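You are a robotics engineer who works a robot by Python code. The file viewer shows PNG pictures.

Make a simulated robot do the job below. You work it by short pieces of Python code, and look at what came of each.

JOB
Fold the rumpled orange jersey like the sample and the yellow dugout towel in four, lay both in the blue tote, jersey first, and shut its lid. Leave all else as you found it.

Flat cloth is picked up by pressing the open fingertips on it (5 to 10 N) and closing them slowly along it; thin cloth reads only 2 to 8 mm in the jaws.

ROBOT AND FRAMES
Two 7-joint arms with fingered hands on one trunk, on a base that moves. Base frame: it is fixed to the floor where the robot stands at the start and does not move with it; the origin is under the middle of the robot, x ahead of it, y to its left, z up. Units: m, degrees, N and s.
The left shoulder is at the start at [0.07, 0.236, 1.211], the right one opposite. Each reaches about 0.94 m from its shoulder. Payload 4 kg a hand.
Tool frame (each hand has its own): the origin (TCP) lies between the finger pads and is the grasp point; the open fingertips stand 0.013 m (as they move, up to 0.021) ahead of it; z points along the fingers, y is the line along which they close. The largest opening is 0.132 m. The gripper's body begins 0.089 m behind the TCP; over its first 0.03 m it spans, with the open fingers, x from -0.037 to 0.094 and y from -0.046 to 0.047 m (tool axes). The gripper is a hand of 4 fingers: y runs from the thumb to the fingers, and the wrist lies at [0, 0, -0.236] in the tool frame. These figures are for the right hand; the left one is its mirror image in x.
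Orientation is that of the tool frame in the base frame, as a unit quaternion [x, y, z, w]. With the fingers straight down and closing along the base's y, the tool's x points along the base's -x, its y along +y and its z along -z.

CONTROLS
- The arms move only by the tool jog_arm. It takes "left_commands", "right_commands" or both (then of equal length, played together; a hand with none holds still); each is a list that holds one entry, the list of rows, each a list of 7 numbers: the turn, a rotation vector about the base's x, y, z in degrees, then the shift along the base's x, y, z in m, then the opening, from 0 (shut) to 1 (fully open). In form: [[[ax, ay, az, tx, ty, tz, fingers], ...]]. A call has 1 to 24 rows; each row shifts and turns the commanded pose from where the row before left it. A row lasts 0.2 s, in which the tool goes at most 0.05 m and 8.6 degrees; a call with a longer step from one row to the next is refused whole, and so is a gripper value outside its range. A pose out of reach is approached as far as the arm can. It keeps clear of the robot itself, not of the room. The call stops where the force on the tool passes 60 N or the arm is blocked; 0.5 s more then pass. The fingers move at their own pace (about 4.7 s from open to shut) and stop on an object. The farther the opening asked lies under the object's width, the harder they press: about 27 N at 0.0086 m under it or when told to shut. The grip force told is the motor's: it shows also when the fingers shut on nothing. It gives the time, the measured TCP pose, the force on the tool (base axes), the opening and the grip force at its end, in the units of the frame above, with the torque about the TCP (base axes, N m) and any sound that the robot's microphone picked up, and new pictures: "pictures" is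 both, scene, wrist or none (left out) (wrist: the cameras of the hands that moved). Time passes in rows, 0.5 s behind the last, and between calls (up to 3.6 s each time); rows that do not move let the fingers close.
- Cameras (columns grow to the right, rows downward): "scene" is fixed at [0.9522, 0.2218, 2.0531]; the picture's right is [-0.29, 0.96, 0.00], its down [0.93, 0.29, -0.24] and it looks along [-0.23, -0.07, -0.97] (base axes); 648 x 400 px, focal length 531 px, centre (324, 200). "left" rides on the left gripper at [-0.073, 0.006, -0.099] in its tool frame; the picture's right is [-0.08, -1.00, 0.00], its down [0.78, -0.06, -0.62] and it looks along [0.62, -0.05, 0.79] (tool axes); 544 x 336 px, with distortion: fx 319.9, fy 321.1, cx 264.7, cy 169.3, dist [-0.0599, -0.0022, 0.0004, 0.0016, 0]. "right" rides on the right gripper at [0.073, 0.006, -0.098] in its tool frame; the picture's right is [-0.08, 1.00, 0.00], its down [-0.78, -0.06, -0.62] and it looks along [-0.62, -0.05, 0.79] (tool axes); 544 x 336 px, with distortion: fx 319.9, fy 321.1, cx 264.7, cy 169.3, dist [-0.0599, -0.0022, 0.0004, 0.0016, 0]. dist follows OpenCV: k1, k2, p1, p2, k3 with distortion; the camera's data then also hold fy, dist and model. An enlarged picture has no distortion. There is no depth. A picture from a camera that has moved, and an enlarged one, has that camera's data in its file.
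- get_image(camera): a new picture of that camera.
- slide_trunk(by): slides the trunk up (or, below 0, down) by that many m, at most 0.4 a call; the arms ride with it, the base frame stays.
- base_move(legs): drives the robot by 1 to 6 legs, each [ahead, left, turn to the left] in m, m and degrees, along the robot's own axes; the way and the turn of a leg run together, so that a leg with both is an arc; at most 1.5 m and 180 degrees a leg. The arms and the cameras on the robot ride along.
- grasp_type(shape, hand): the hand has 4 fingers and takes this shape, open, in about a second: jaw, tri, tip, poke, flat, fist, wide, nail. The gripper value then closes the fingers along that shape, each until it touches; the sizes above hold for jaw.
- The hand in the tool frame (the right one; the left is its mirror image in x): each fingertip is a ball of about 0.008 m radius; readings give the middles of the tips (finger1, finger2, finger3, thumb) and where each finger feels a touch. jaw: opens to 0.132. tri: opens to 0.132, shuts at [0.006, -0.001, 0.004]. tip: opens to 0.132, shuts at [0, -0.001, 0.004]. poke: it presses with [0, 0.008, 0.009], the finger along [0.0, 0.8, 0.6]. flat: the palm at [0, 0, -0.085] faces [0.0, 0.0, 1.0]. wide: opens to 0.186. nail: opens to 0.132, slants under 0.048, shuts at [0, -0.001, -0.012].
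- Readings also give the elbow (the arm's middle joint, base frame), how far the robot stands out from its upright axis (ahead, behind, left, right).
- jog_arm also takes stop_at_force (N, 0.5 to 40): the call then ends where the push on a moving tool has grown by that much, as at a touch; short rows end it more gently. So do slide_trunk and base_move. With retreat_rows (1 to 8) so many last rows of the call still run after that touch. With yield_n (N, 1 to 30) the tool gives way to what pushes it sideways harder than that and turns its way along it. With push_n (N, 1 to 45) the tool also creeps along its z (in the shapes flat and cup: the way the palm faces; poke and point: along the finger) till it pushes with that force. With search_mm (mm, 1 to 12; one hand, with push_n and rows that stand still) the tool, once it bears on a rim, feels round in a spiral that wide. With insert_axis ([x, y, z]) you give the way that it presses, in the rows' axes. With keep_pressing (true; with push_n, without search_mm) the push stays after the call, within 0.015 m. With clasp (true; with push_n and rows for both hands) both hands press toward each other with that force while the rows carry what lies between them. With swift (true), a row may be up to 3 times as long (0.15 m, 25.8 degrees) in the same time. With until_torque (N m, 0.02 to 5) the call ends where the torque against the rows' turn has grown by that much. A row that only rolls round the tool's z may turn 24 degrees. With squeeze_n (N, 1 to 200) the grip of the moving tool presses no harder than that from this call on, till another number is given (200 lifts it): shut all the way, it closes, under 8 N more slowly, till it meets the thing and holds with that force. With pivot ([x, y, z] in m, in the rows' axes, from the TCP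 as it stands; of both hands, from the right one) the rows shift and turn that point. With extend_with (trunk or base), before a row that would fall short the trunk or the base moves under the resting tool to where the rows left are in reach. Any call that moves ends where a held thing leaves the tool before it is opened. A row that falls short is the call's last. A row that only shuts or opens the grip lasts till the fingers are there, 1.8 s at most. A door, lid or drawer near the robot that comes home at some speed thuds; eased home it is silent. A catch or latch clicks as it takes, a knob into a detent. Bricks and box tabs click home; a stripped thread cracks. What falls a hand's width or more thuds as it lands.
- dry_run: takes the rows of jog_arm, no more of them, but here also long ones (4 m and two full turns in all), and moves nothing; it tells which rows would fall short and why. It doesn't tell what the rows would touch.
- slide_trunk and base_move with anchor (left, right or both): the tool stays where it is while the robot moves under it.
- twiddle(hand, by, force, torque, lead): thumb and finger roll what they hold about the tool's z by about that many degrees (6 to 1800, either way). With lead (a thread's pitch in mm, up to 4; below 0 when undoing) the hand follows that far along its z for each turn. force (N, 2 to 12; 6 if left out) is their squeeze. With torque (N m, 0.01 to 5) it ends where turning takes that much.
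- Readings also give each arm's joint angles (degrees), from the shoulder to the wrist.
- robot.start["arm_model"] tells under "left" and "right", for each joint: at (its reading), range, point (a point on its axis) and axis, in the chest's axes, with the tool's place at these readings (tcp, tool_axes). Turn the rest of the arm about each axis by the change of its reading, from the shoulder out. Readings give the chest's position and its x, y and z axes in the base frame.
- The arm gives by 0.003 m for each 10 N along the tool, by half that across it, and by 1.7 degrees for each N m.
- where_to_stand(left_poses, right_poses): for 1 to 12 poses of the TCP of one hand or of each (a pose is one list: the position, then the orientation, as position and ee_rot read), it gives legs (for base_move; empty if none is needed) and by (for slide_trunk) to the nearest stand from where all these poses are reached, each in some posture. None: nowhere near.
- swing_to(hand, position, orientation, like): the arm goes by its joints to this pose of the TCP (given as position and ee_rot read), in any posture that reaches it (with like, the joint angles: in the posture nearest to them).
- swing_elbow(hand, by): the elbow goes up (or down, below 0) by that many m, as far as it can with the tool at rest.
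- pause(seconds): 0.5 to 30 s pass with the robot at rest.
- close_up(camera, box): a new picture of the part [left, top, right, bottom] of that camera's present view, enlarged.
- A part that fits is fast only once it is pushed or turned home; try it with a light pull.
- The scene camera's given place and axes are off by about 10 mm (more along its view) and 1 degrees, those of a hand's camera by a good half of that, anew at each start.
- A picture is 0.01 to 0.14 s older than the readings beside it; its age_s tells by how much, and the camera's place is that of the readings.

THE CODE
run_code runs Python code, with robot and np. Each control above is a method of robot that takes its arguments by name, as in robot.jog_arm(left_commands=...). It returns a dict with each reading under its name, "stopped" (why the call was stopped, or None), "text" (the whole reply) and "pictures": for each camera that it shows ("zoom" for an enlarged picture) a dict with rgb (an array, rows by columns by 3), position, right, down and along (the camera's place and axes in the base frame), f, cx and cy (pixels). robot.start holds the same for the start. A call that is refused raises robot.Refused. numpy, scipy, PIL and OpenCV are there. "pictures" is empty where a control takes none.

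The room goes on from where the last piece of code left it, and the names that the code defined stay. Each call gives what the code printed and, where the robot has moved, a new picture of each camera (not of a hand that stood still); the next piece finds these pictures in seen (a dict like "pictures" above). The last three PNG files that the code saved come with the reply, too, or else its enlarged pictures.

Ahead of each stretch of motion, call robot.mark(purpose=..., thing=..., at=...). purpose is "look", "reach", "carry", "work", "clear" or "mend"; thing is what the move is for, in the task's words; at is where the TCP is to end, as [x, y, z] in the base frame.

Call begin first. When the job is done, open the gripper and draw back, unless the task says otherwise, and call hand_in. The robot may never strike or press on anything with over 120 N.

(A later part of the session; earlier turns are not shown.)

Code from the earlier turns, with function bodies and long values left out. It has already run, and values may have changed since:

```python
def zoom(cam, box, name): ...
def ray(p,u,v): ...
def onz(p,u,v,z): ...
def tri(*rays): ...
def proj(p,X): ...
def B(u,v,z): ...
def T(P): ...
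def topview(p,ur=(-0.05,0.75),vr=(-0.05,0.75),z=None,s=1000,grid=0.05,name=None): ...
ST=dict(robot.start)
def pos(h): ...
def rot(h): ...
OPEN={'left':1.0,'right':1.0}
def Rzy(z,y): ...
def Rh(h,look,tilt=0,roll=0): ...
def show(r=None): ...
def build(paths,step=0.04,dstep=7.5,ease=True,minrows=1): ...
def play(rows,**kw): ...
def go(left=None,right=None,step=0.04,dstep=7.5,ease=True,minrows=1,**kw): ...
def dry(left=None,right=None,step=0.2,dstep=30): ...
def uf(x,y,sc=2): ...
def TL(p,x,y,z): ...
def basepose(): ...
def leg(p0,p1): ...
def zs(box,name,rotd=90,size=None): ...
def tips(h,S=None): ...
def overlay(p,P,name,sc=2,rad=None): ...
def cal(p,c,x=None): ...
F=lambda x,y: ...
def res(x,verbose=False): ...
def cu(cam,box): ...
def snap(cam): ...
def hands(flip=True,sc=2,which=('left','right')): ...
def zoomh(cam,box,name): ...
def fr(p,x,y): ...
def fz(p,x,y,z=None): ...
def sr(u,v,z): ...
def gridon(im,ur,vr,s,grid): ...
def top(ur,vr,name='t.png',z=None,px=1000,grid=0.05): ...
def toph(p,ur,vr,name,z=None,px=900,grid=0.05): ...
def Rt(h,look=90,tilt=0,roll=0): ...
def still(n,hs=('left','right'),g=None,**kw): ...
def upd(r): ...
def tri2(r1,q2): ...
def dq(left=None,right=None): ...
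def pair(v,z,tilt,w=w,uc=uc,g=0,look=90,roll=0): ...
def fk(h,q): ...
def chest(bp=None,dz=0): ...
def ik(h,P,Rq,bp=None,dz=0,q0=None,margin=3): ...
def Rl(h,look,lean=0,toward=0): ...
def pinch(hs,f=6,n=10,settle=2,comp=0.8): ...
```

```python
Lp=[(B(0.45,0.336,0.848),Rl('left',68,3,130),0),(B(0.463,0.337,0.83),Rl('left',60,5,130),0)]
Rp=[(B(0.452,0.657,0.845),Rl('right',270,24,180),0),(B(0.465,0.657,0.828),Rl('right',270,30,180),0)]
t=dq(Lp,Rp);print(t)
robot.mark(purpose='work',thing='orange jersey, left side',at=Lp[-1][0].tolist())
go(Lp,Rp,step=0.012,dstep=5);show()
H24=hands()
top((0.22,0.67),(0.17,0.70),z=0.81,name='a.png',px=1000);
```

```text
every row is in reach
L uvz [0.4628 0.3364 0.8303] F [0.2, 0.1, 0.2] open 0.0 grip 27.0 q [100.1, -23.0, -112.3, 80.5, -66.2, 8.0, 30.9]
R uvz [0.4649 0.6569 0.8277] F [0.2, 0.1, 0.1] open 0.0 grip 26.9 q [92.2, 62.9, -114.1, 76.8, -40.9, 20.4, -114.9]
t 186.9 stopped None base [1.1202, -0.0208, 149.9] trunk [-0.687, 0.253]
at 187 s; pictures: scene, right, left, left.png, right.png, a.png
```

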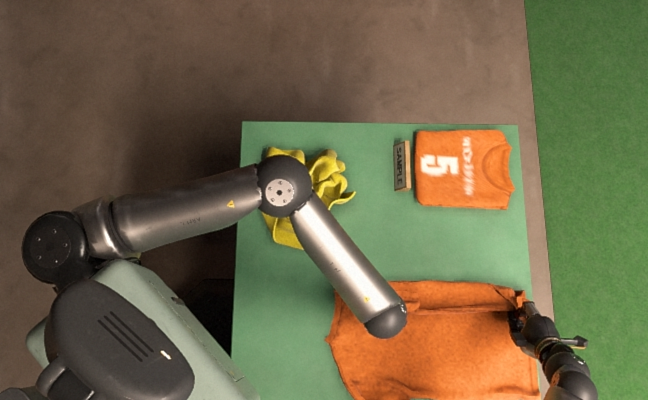

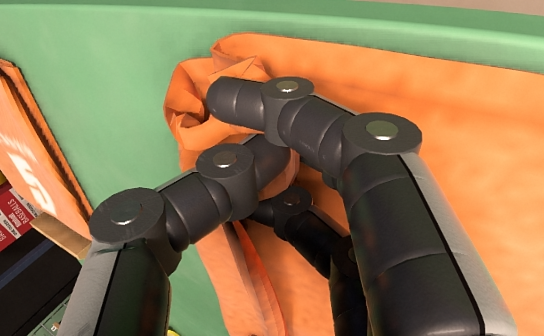

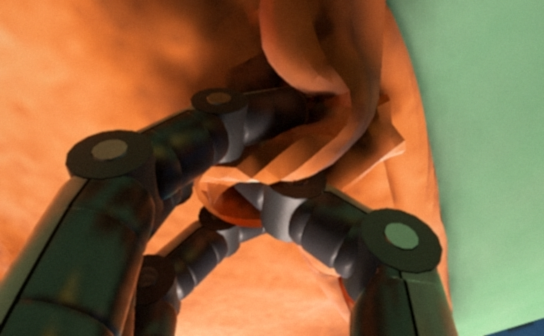

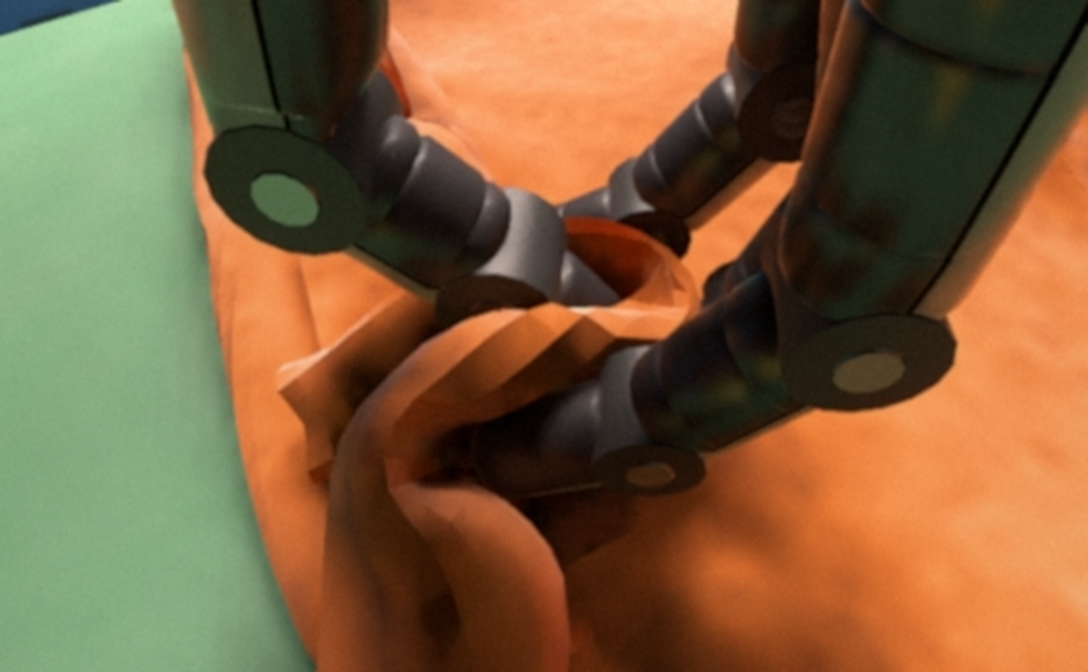

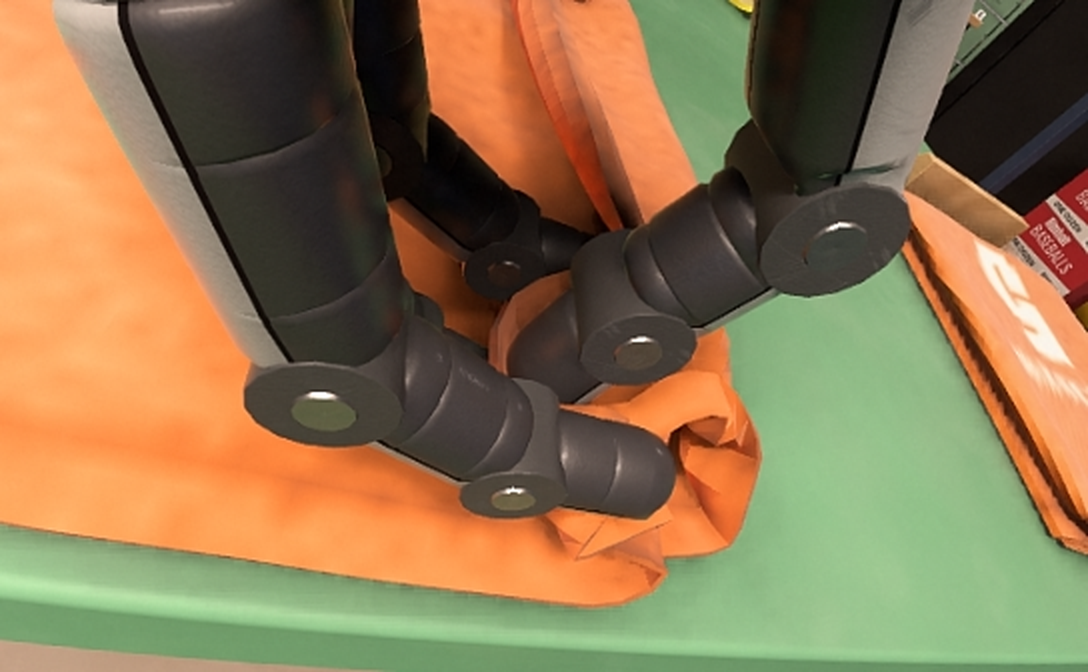

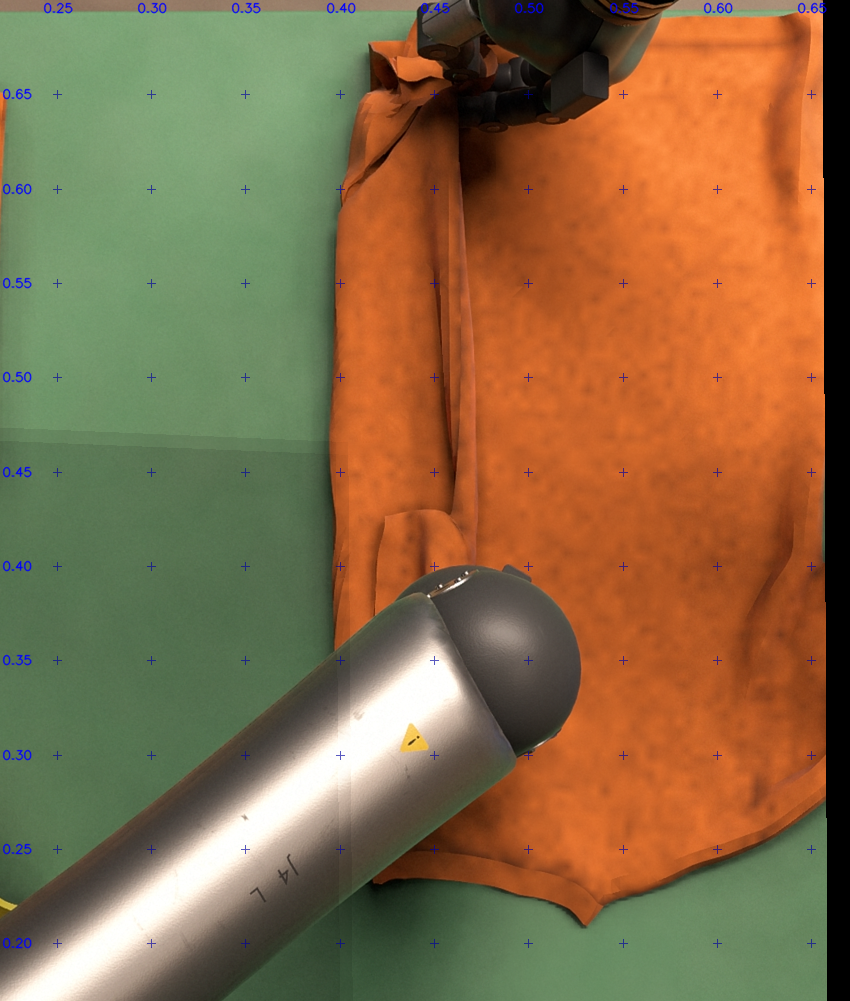

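```python
robot.mark(purpose='clear',thing='orange jersey, left side',at=B(0.50,0.30,0.93).tolist())
Lp=[(B(0.476,0.33,0.832),Rl('left',60,6,60),0.3)]
Rp=[(B(0.48,0.657,0.836),None,0.3)]
go(Lp,Rp,minrows=8,ease=False);show()
Lp=[(B(0.484,0.328,0.885),Rl('left',62,8,30),0.36),(B(0.33,0.24,0.96),Rl('left',70,0,0),0.42)]
Rp=[(B(0.497,0.657,0.885),Rl('right',265,22,180),0.36),(B(0.56,0.56,0.99),Rl('right',200,5,180),0.42)]
t=dq(Lp,Rp);print(t)
go(Lp,Rp,step=0.03);show()
H25=hands()
top((0.22,0.67),(0.17,0.70),z=0.81,name='a.png',px=1000);
```

```text
L uvz [0.477  0.3302 0.8314] F [0.1, -0.1, 0.1] open 0.0352 grip 0.0 q [98.4, -18.4, -110.2, 85.0, -62.7, 6.7, 31.0]
R uvz [0.4804 0.6569 0.8356] F [-0.2, 0.2, 0.1] open 0.0332 grip 0.1 q [93.5, 65.2, -114.1, 78.3, -42.3, 20.6, -116.1]
t 188.9 stopped None base [1.1202, -0.0208, 149.9] trunk [-0.687, 0.253]
every row is in reach
L uvz [0.3298 0.2395 0.9602] F [-0.3, 0.0, 0.2] open 0.0546 grip 0.0 q [115.6, 6.5, -106.1, 107.4, -69.8, 20.1, 37.2]
R uvz [0.5601 0.5597 0.9906] F [-0.2, -0.2, 0.3] open 0.054 grip 0.2 q [129.8, 64.3, -126.0, 100.9, -82.9, 17.3, -33.4]
t 192.3 stopped None base [1.1202, -0.0208, 149.9] trunk [-0.687, 0.253]
at 192 s; pictures: scene, right, left, left.png, right.png, a.png
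```

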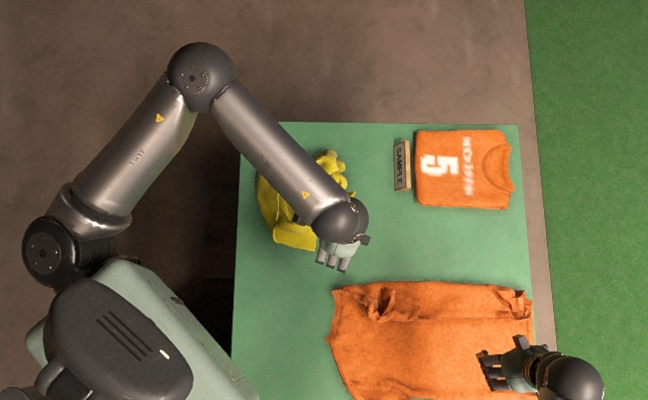

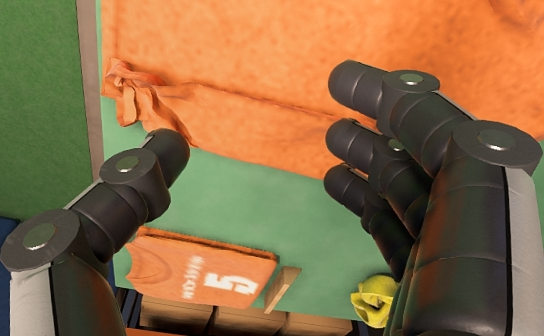

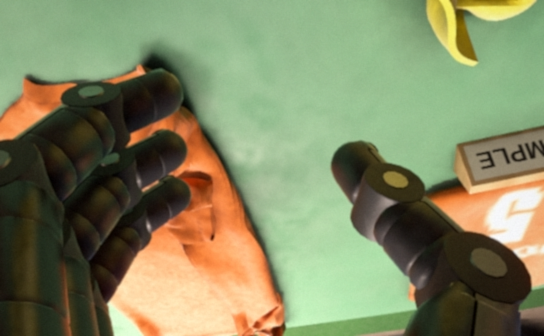

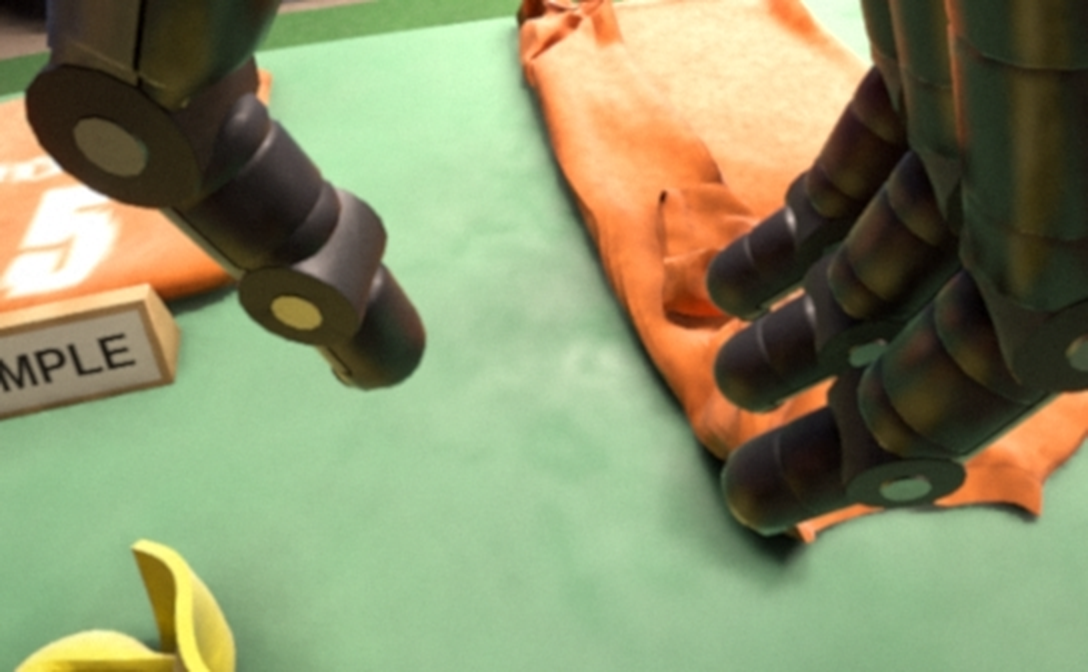

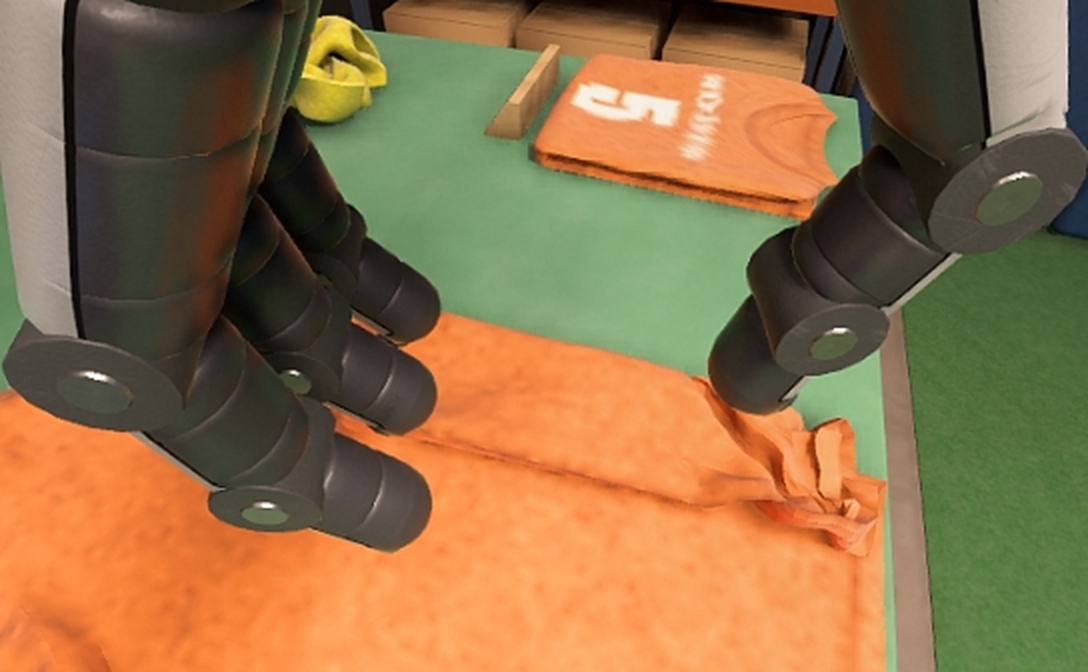

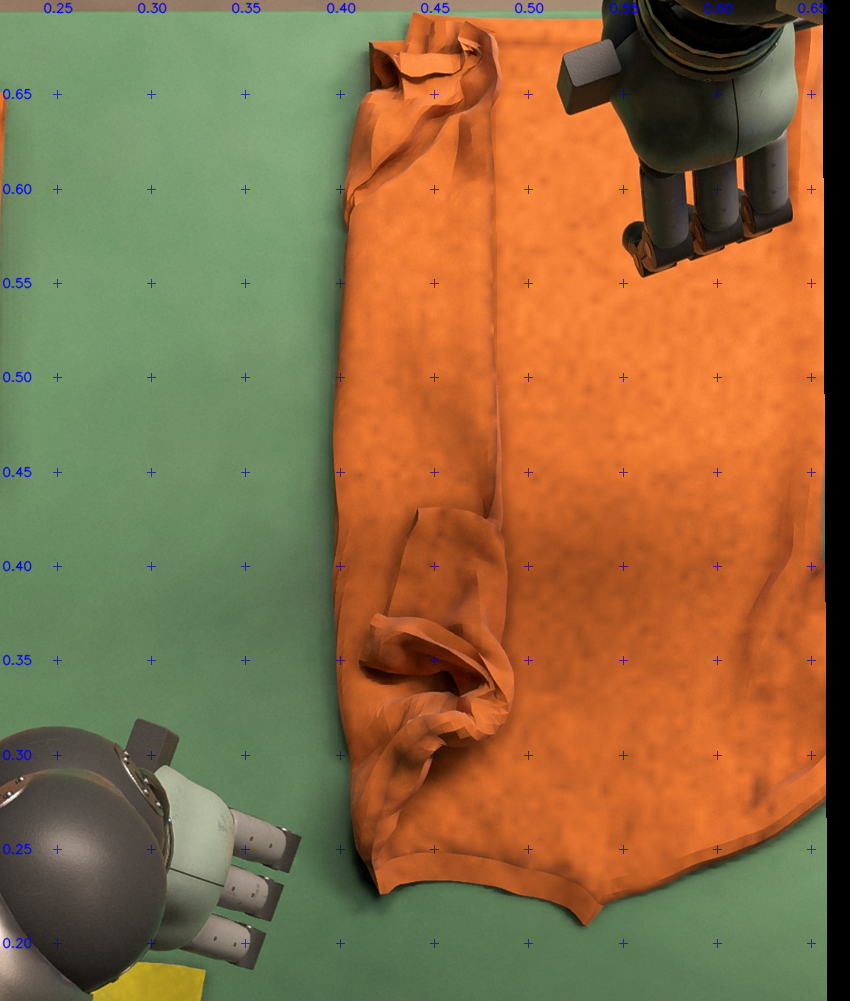

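```python
top((0.36,0.56),(0.21,0.45),z=0.825,name='a.png',px=960,grid=0.02);
zl=zoomh('left',[600,150,900,370],'b.png')
zr=zoomh('right',[660,360,920,580],'c.png')
L25,R25=H25['left'],H25['right']
```

```text
at 192 s; pictures: a.png, b.png, c.png
```

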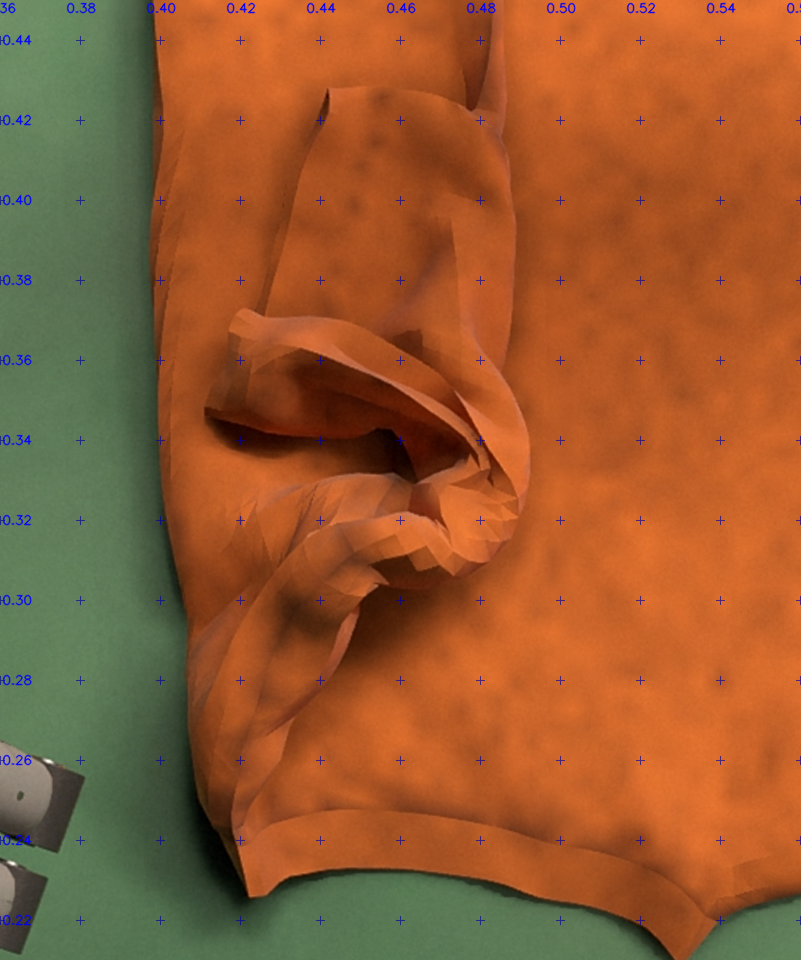

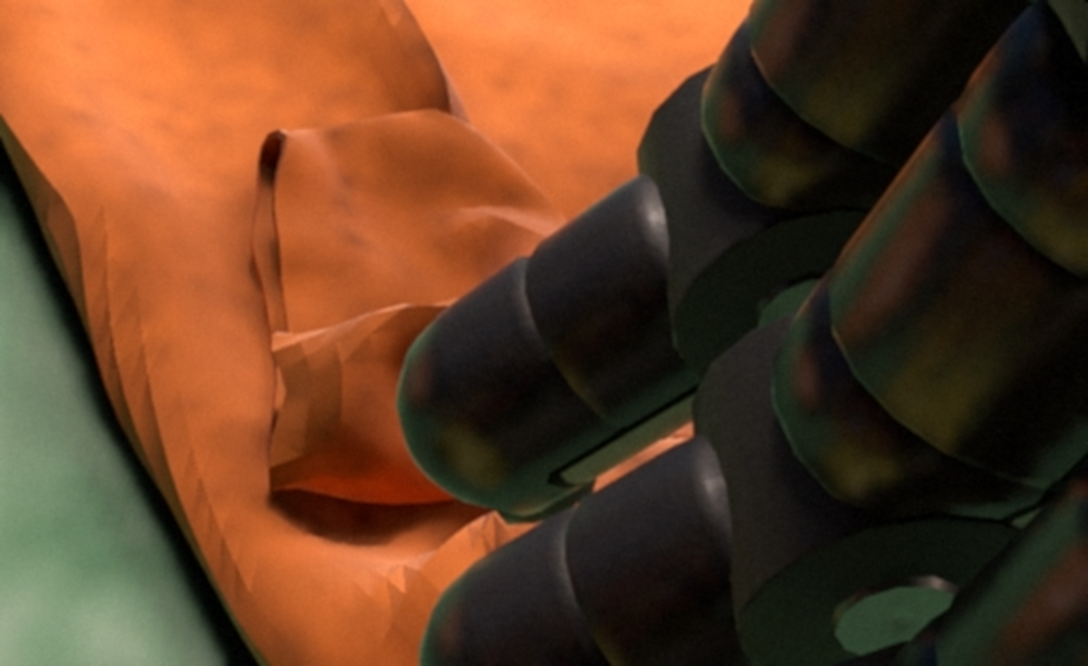

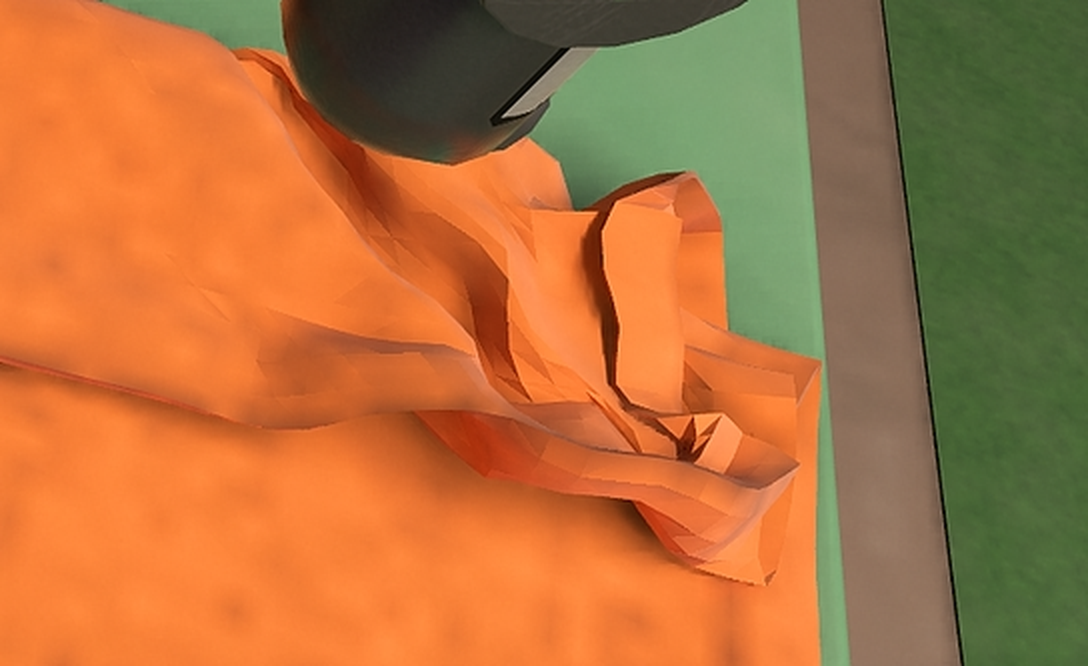

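```python
print(T(tri(fr(zl,272,335),sr(0.418,0.369,0.825))[0]),T(tri(fr(zl,272,490),sr(0.411,0.347,0.825))[0]),T(tri(fr(zl,275,135),sr(0.442,0.427,0.825))[0]),T(tri(fr(zl,405,305),sr(0.442,0.369,0.825))[0]))
Lp=[(B(0.22,0.20,0.97),Rt('left',50,0),0.6),(None,None,0.6)]
Rp=[(B(0.445,0.38,0.90),Rt('right',170,0),0.3),(B(0.434,0.361,0.875),Rt('right',168,0),0.28)]
print(dq(Lp+[(None,None,None)]*4,Rp+[(B(0.434,0.361,0.83),None,None),(B(0.335,0.355,0.905),None,None),(B(0.45,0.355,0.885),Rl('right',170,30,180),None),(B(0.49,0.355,0.84),Rl('right',172,40,180),None)]))
robot.mark(purpose='reach',thing='orange jersey, left sleeve',at=B(0.434,0.361,0.83).tolist())
go(Lp,Rp);show();H26=hands()
```

```text
[0.41755812 0.36853094 0.83365829] [0.41031717 0.34785518 0.82065062] [0.44175422 0.42733378 0.82400154] [0.44133809 0.36867213 0.83390645]
every row is in reach
L uvz [0.2188 0.2001 0.9702] F [-0.3, 0.2, 0.2] open 0.0778 grip 0.1 q [119.8, 20.8, -113.6, 109.7, -69.0, 21.9, 3.6]
R uvz [0.4337 0.3616 0.8746] F [0.1, 0.2, 0.3] open 0.0368 grip 0.0 q [111.2, 39.1, -120.9, 120.5, -67.3, 5.6, 43.9]
t 194.9 stopped None base [1.1202, -0.0208, 149.9] trunk [-0.687, 0.253]
at 195 s; pictures: scene, right, left, left.png, right.png
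```

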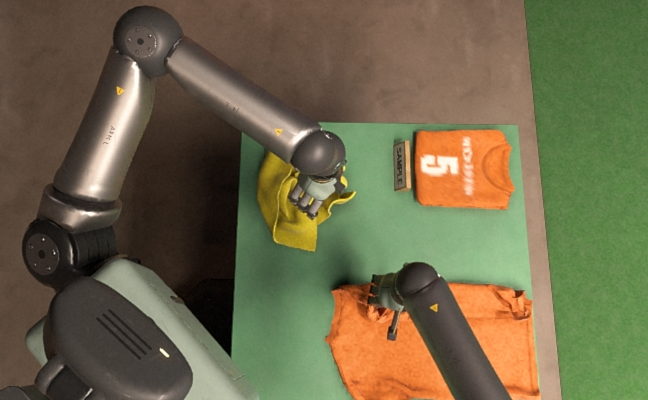

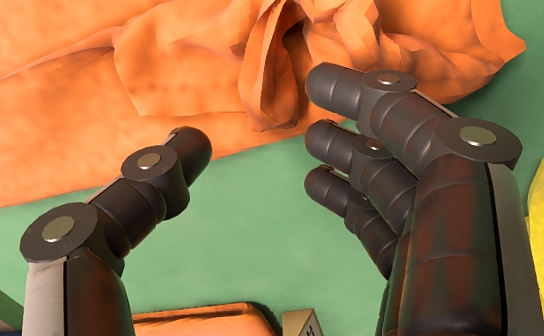

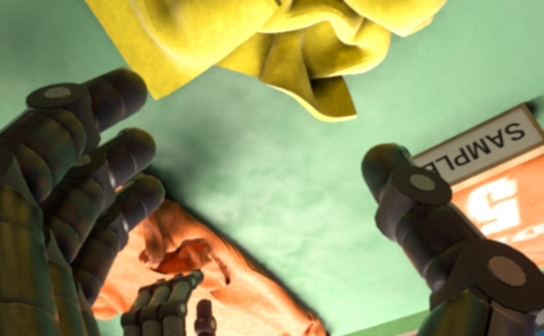

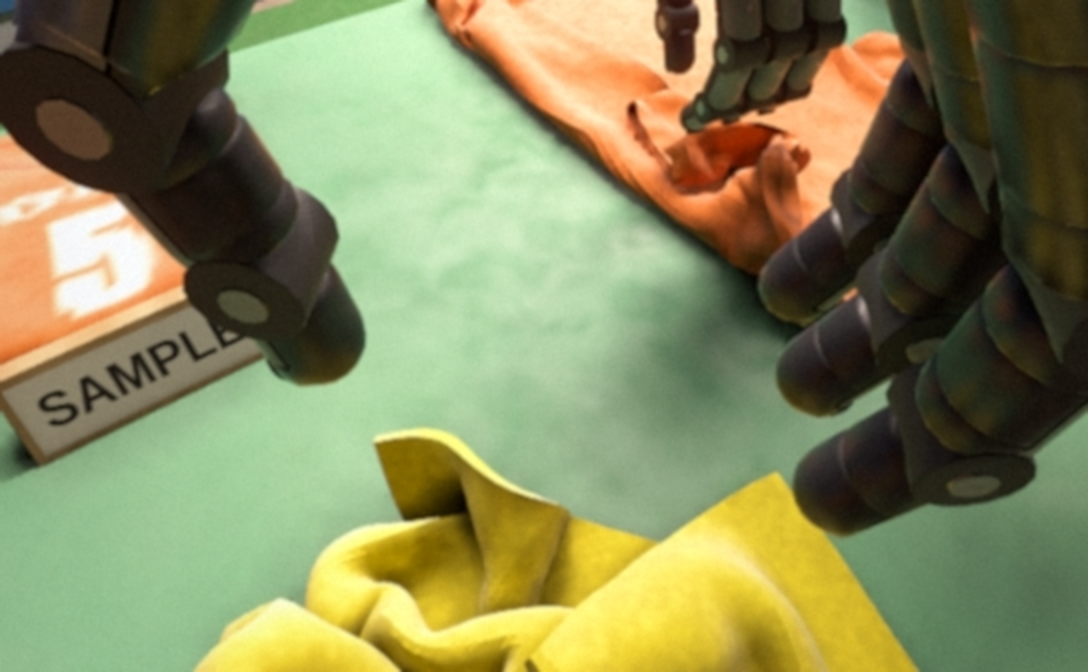

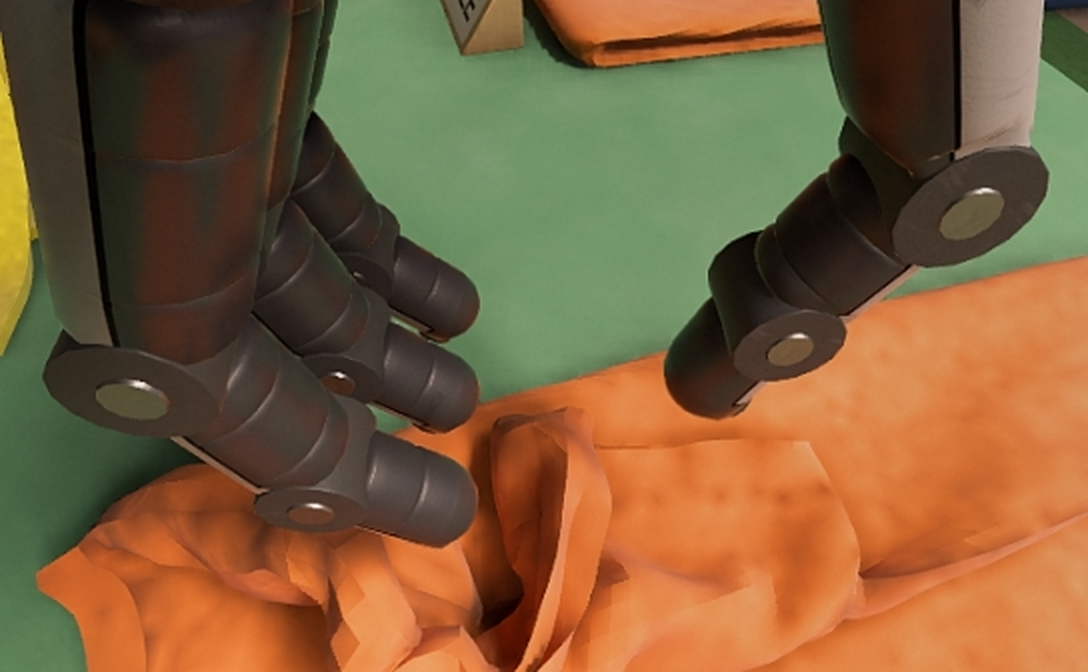

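```python
def shut(hs,n=9):
    rows={h:[[0,0,0,0,0,0,float(g)] for g in np.linspace(OPEN[h],0,n+1)[1:]]+[[0,0,0,0,0,0,0.0]]*2 for h in hs}
    r=play(rows);show()
    for h in hs: print(h,ST[h+'_fingertips'],ST.get(h+'_touch'))
    return r
go(right=[(B(0.433,0.3635,0.8295),None,0.28)],step=0.015);show()
shut(('right',),7)
robot.mark(purpose='work',thing='orange jersey, left sleeve',at=B(0.345,0.355,0.905).tolist())
go(right=[(B(0.43,0.36,0.88),None,0),(B(0.39,0.356,0.915),Rl('right',170,8,180),0),(B(0.345,0.355,0.905),Rl('right',170,12,180),0)],step=0.018);show();H27=hands()
top((0.22,0.67),(0.17,0.70),z=0.81,name='a.png',px=1000);
```

```text
L uvz [0.2189 0.2002 0.97  ] F [-0.5, 0.1, 0.0] open 0.0778 grip 0.2 q [119.7, 20.8, -113.7, 109.7, -68.9, 21.7, 3.6]
R uvz [0.4331 0.3632 0.8291] F [0.2, 0.1, 0.2] open 0.0368 grip 0.1 q [106.1, 37.5, -123.8, 117.5, -63.4, 0.7, 42.2]
t 196.2 stopped None base [1.1202, -0.0208, 149.9] trunk [-0.687, 0.253]
L uvz [0.2189 0.2001 0.9702] F [-0.4, 0.1, 0.0] open 0.0778 grip 0.1 q [119.7, 20.8, -113.7, 109.7, -68.9, 21.7, 3.6]
R uvz [0.4331 0.3631 0.8296] F [0.3, -0.1, 0.2] open 0.0012 grip 26.9 q [106.1, 37.6, -123.7, 117.6, -63.4, 0.6, 42.3]
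t 198.8 stopped None base [1.1202, -0.0208, 149.9] trunk [-0.687, 0.253]
right [[0.023, -0.0022, -0.0001], [0.0004, 0.0165, 0.0061], [-0.023, -0.0026, 0.0002], [0.0003, 0.0046, -0.0036]] None
L uvz [0.219  0.2    0.9702] F [-0.2, 0.0, 0.2] open 0.0778 grip 0.1 q [119.7, 20.8, -113.6, 109.8, -68.9, 21.8, 3.6]
R uvz [0.3447 0.3554 0.9047] F [0.1, 0.1, -0.3] open 0.0 grip 27.0 q [110.8, 36.6, -116.1, 116.6, -60.2, 2.4, 42.2]
t 201.3 stopped None base [1.1202, -0.0208, 149.9] trunk [-0.687, 0.253]
at 202 s; pictures: scene, right, left.png, right.png, a.png
```

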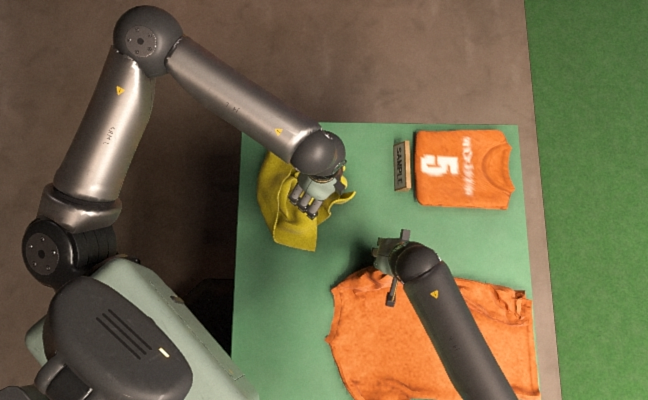

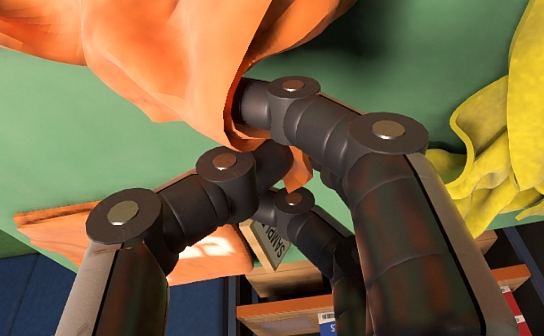

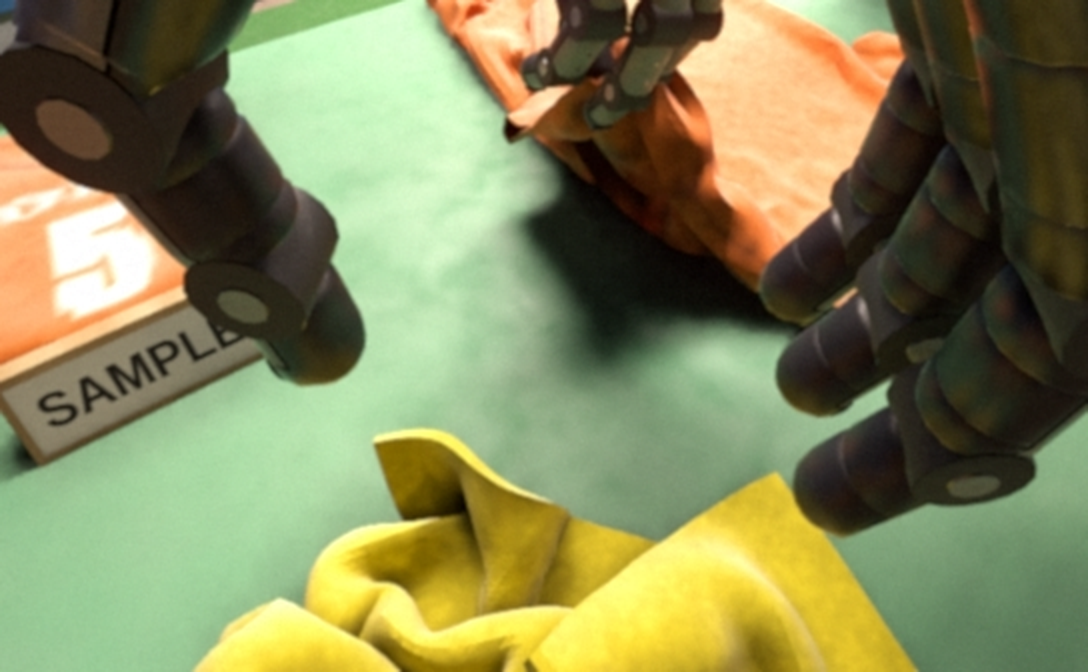

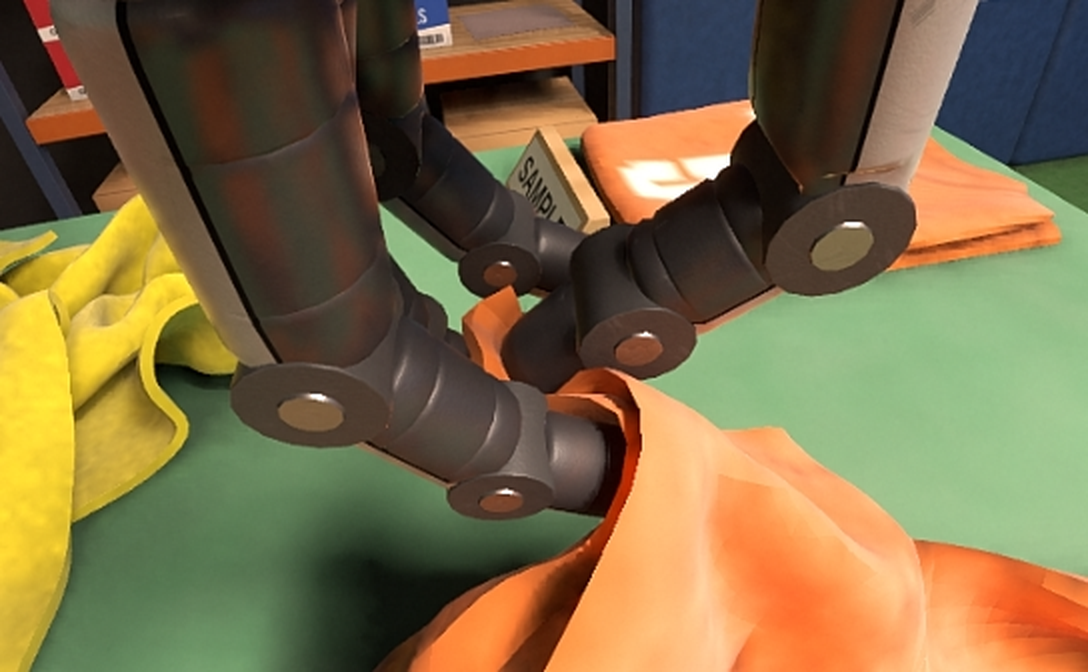

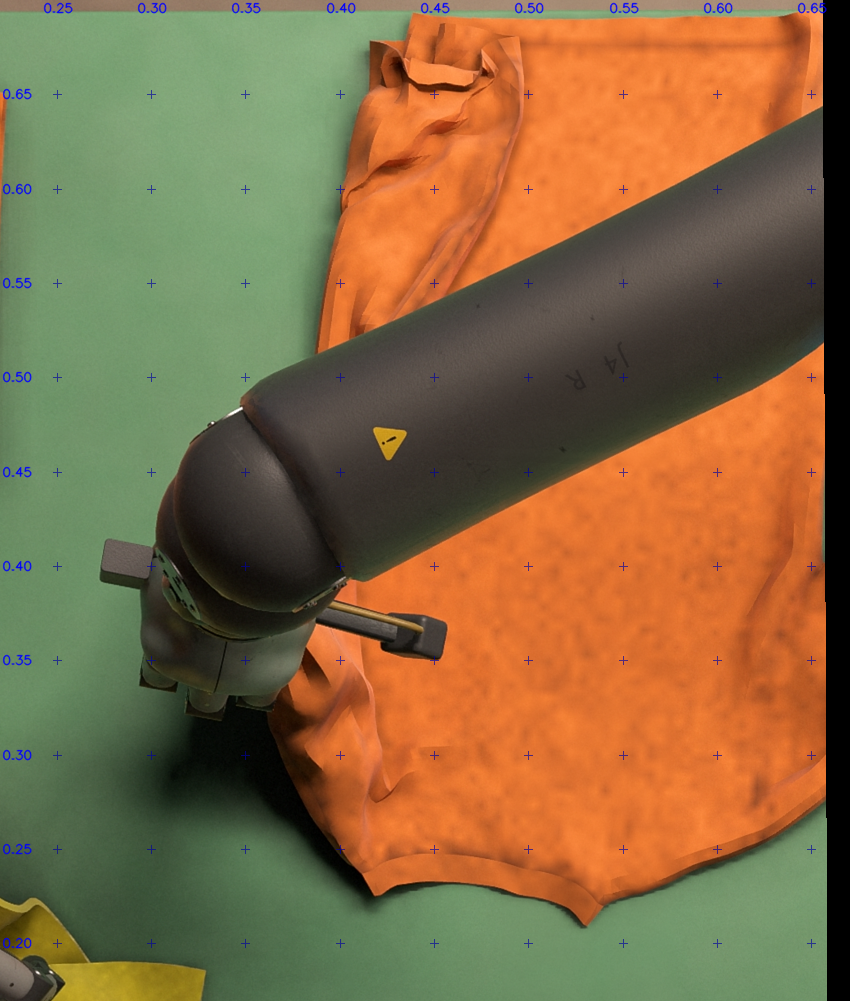

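```python
robot.mark(purpose='work',thing='orange jersey, left sleeve',at=B(0.485,0.358,0.842).tolist())
go(right=[(B(0.30,0.35,0.888),Rl('right',170,12,180),0),(B(0.375,0.35,0.932),Rl('right',170,25,180),0),(B(0.445,0.354,0.90),Rl('right',172,38,180),0),(B(0.48,0.357,0.85),Rl('right',174,45,180),0)],step=0.016);show();H28=hands()
top((0.22,0.67),(0.17,0.70),z=0.81,name='a.png',px=1000);
```

```text
L uvz [0.2193 0.2005 0.9702] F [-0.3, 0.1, 0.1] open 0.0778 grip 0.1 q [119.6, 20.8, -113.7, 109.5, -68.9, 21.8, 3.4]
R uvz [0.4802 0.3567 0.8506] F [0.1, 0.1, -0.2] open 0.0 grip 27.1 q [93.0, 90.2, -128.1, 138.0, -18.1, -15.0, -15.2]
t 206.4 stopped None base [1.1202, -0.0208, 149.9] trunk [-0.687, 0.253]
at 206 s; pictures: scene, right, left.png, right.png, a.png
```

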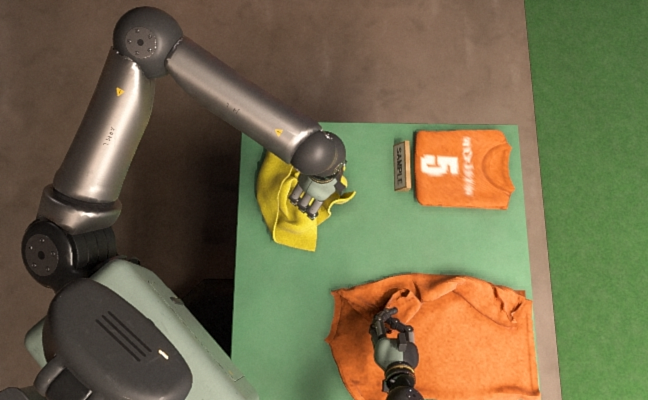

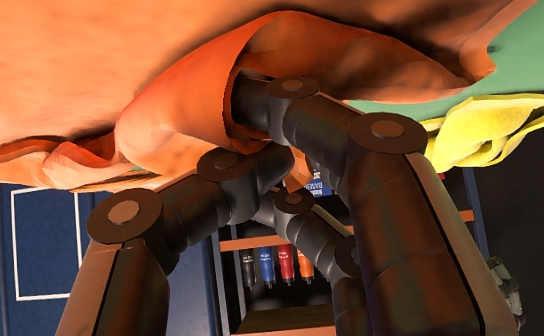

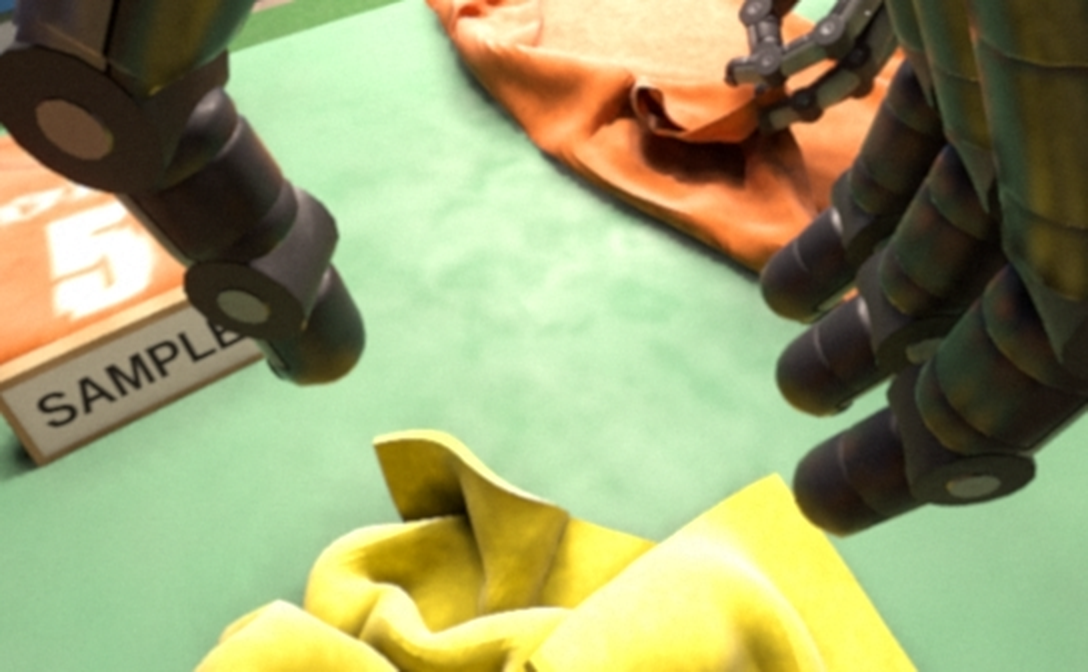

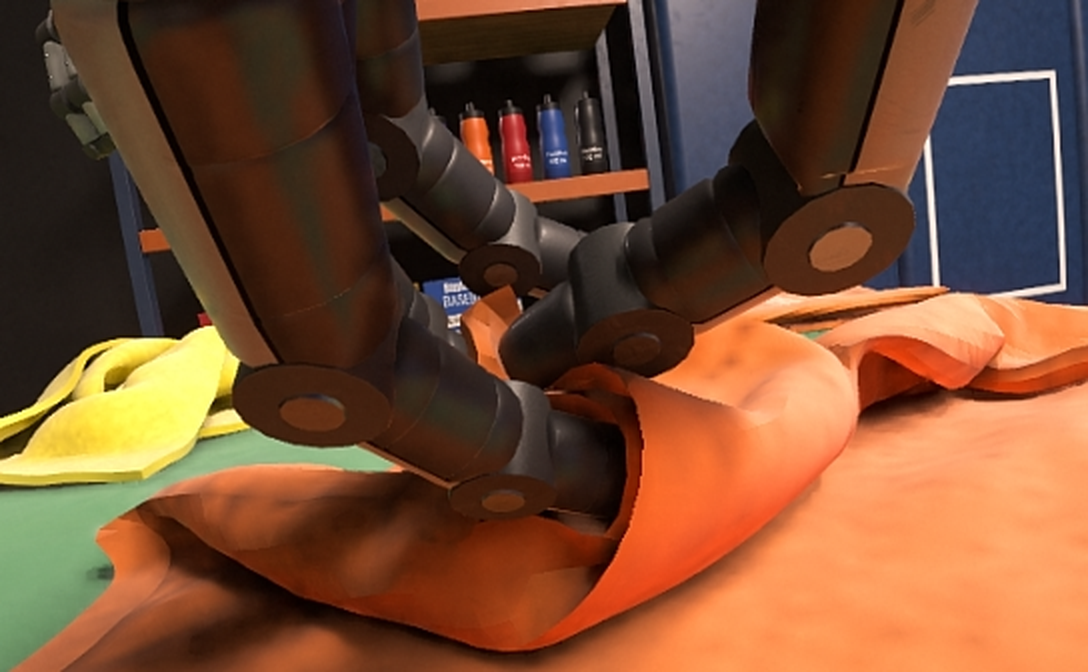

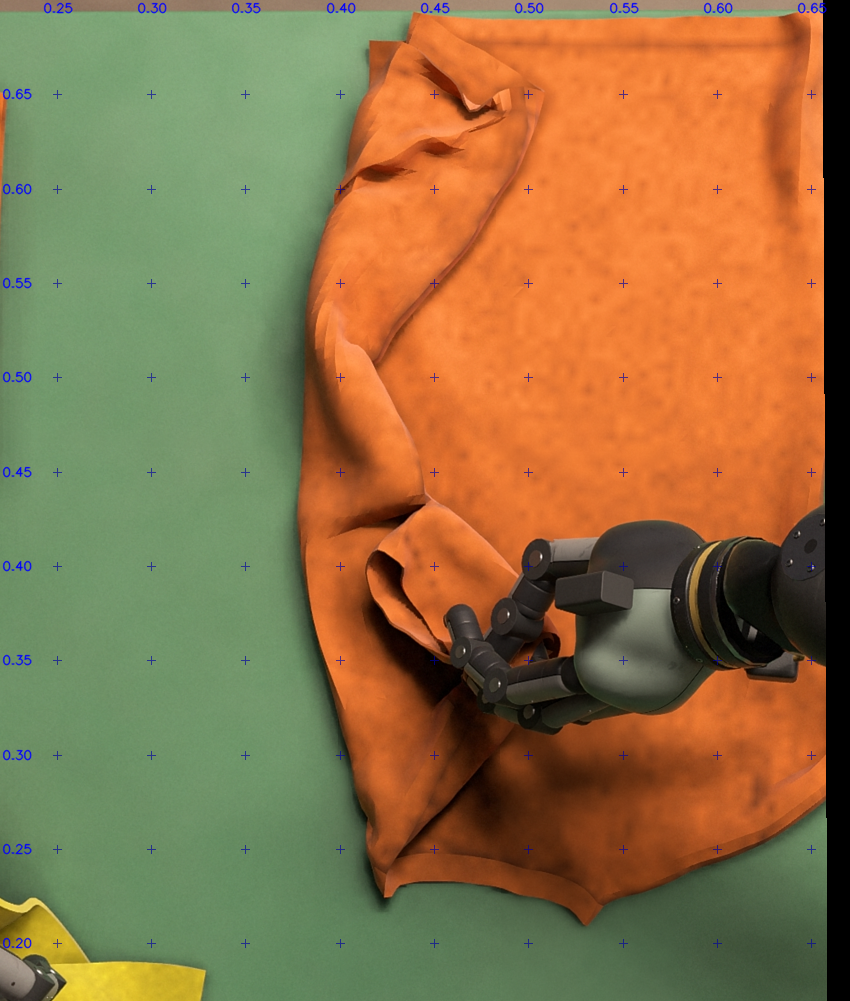

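```python
robot.mark(purpose='mend',thing='orange jersey, left shoulder',at=B(0.315,0.335,0.855).tolist())
go(right=[(B(0.44,0.35,0.895),Rl('right',172,36,180),0),(B(0.37,0.342,0.898),Rl('right',170,25,180),0),(B(0.315,0.335,0.855),Rl('right',168,15,180),0)],step=0.018);show();H29=hands()
top((0.22,0.67),(0.17,0.70),z=0.81,name='a.png',px=1000);
```

```text
L uvz [0.2188 0.2    0.9701] F [-0.1, 0.0, 0.5] open 0.0778 grip 0.0 q [119.7, 20.8, -113.7, 109.7, -68.9, 21.7, 3.6]
R uvz [0.3156 0.3348 0.854 ] F [0.3, 0.1, -0.2] open 0.0 grip 27.3 q [99.3, 33.6, -111.3, 113.2, -59.4, -7.3, 42.8]
t 210.2 stopped None base [1.1202, -0.0208, 149.9] trunk [-0.687, 0.253]
at 210 s; pictures: scene, right, left.png, right.png, a.png
```

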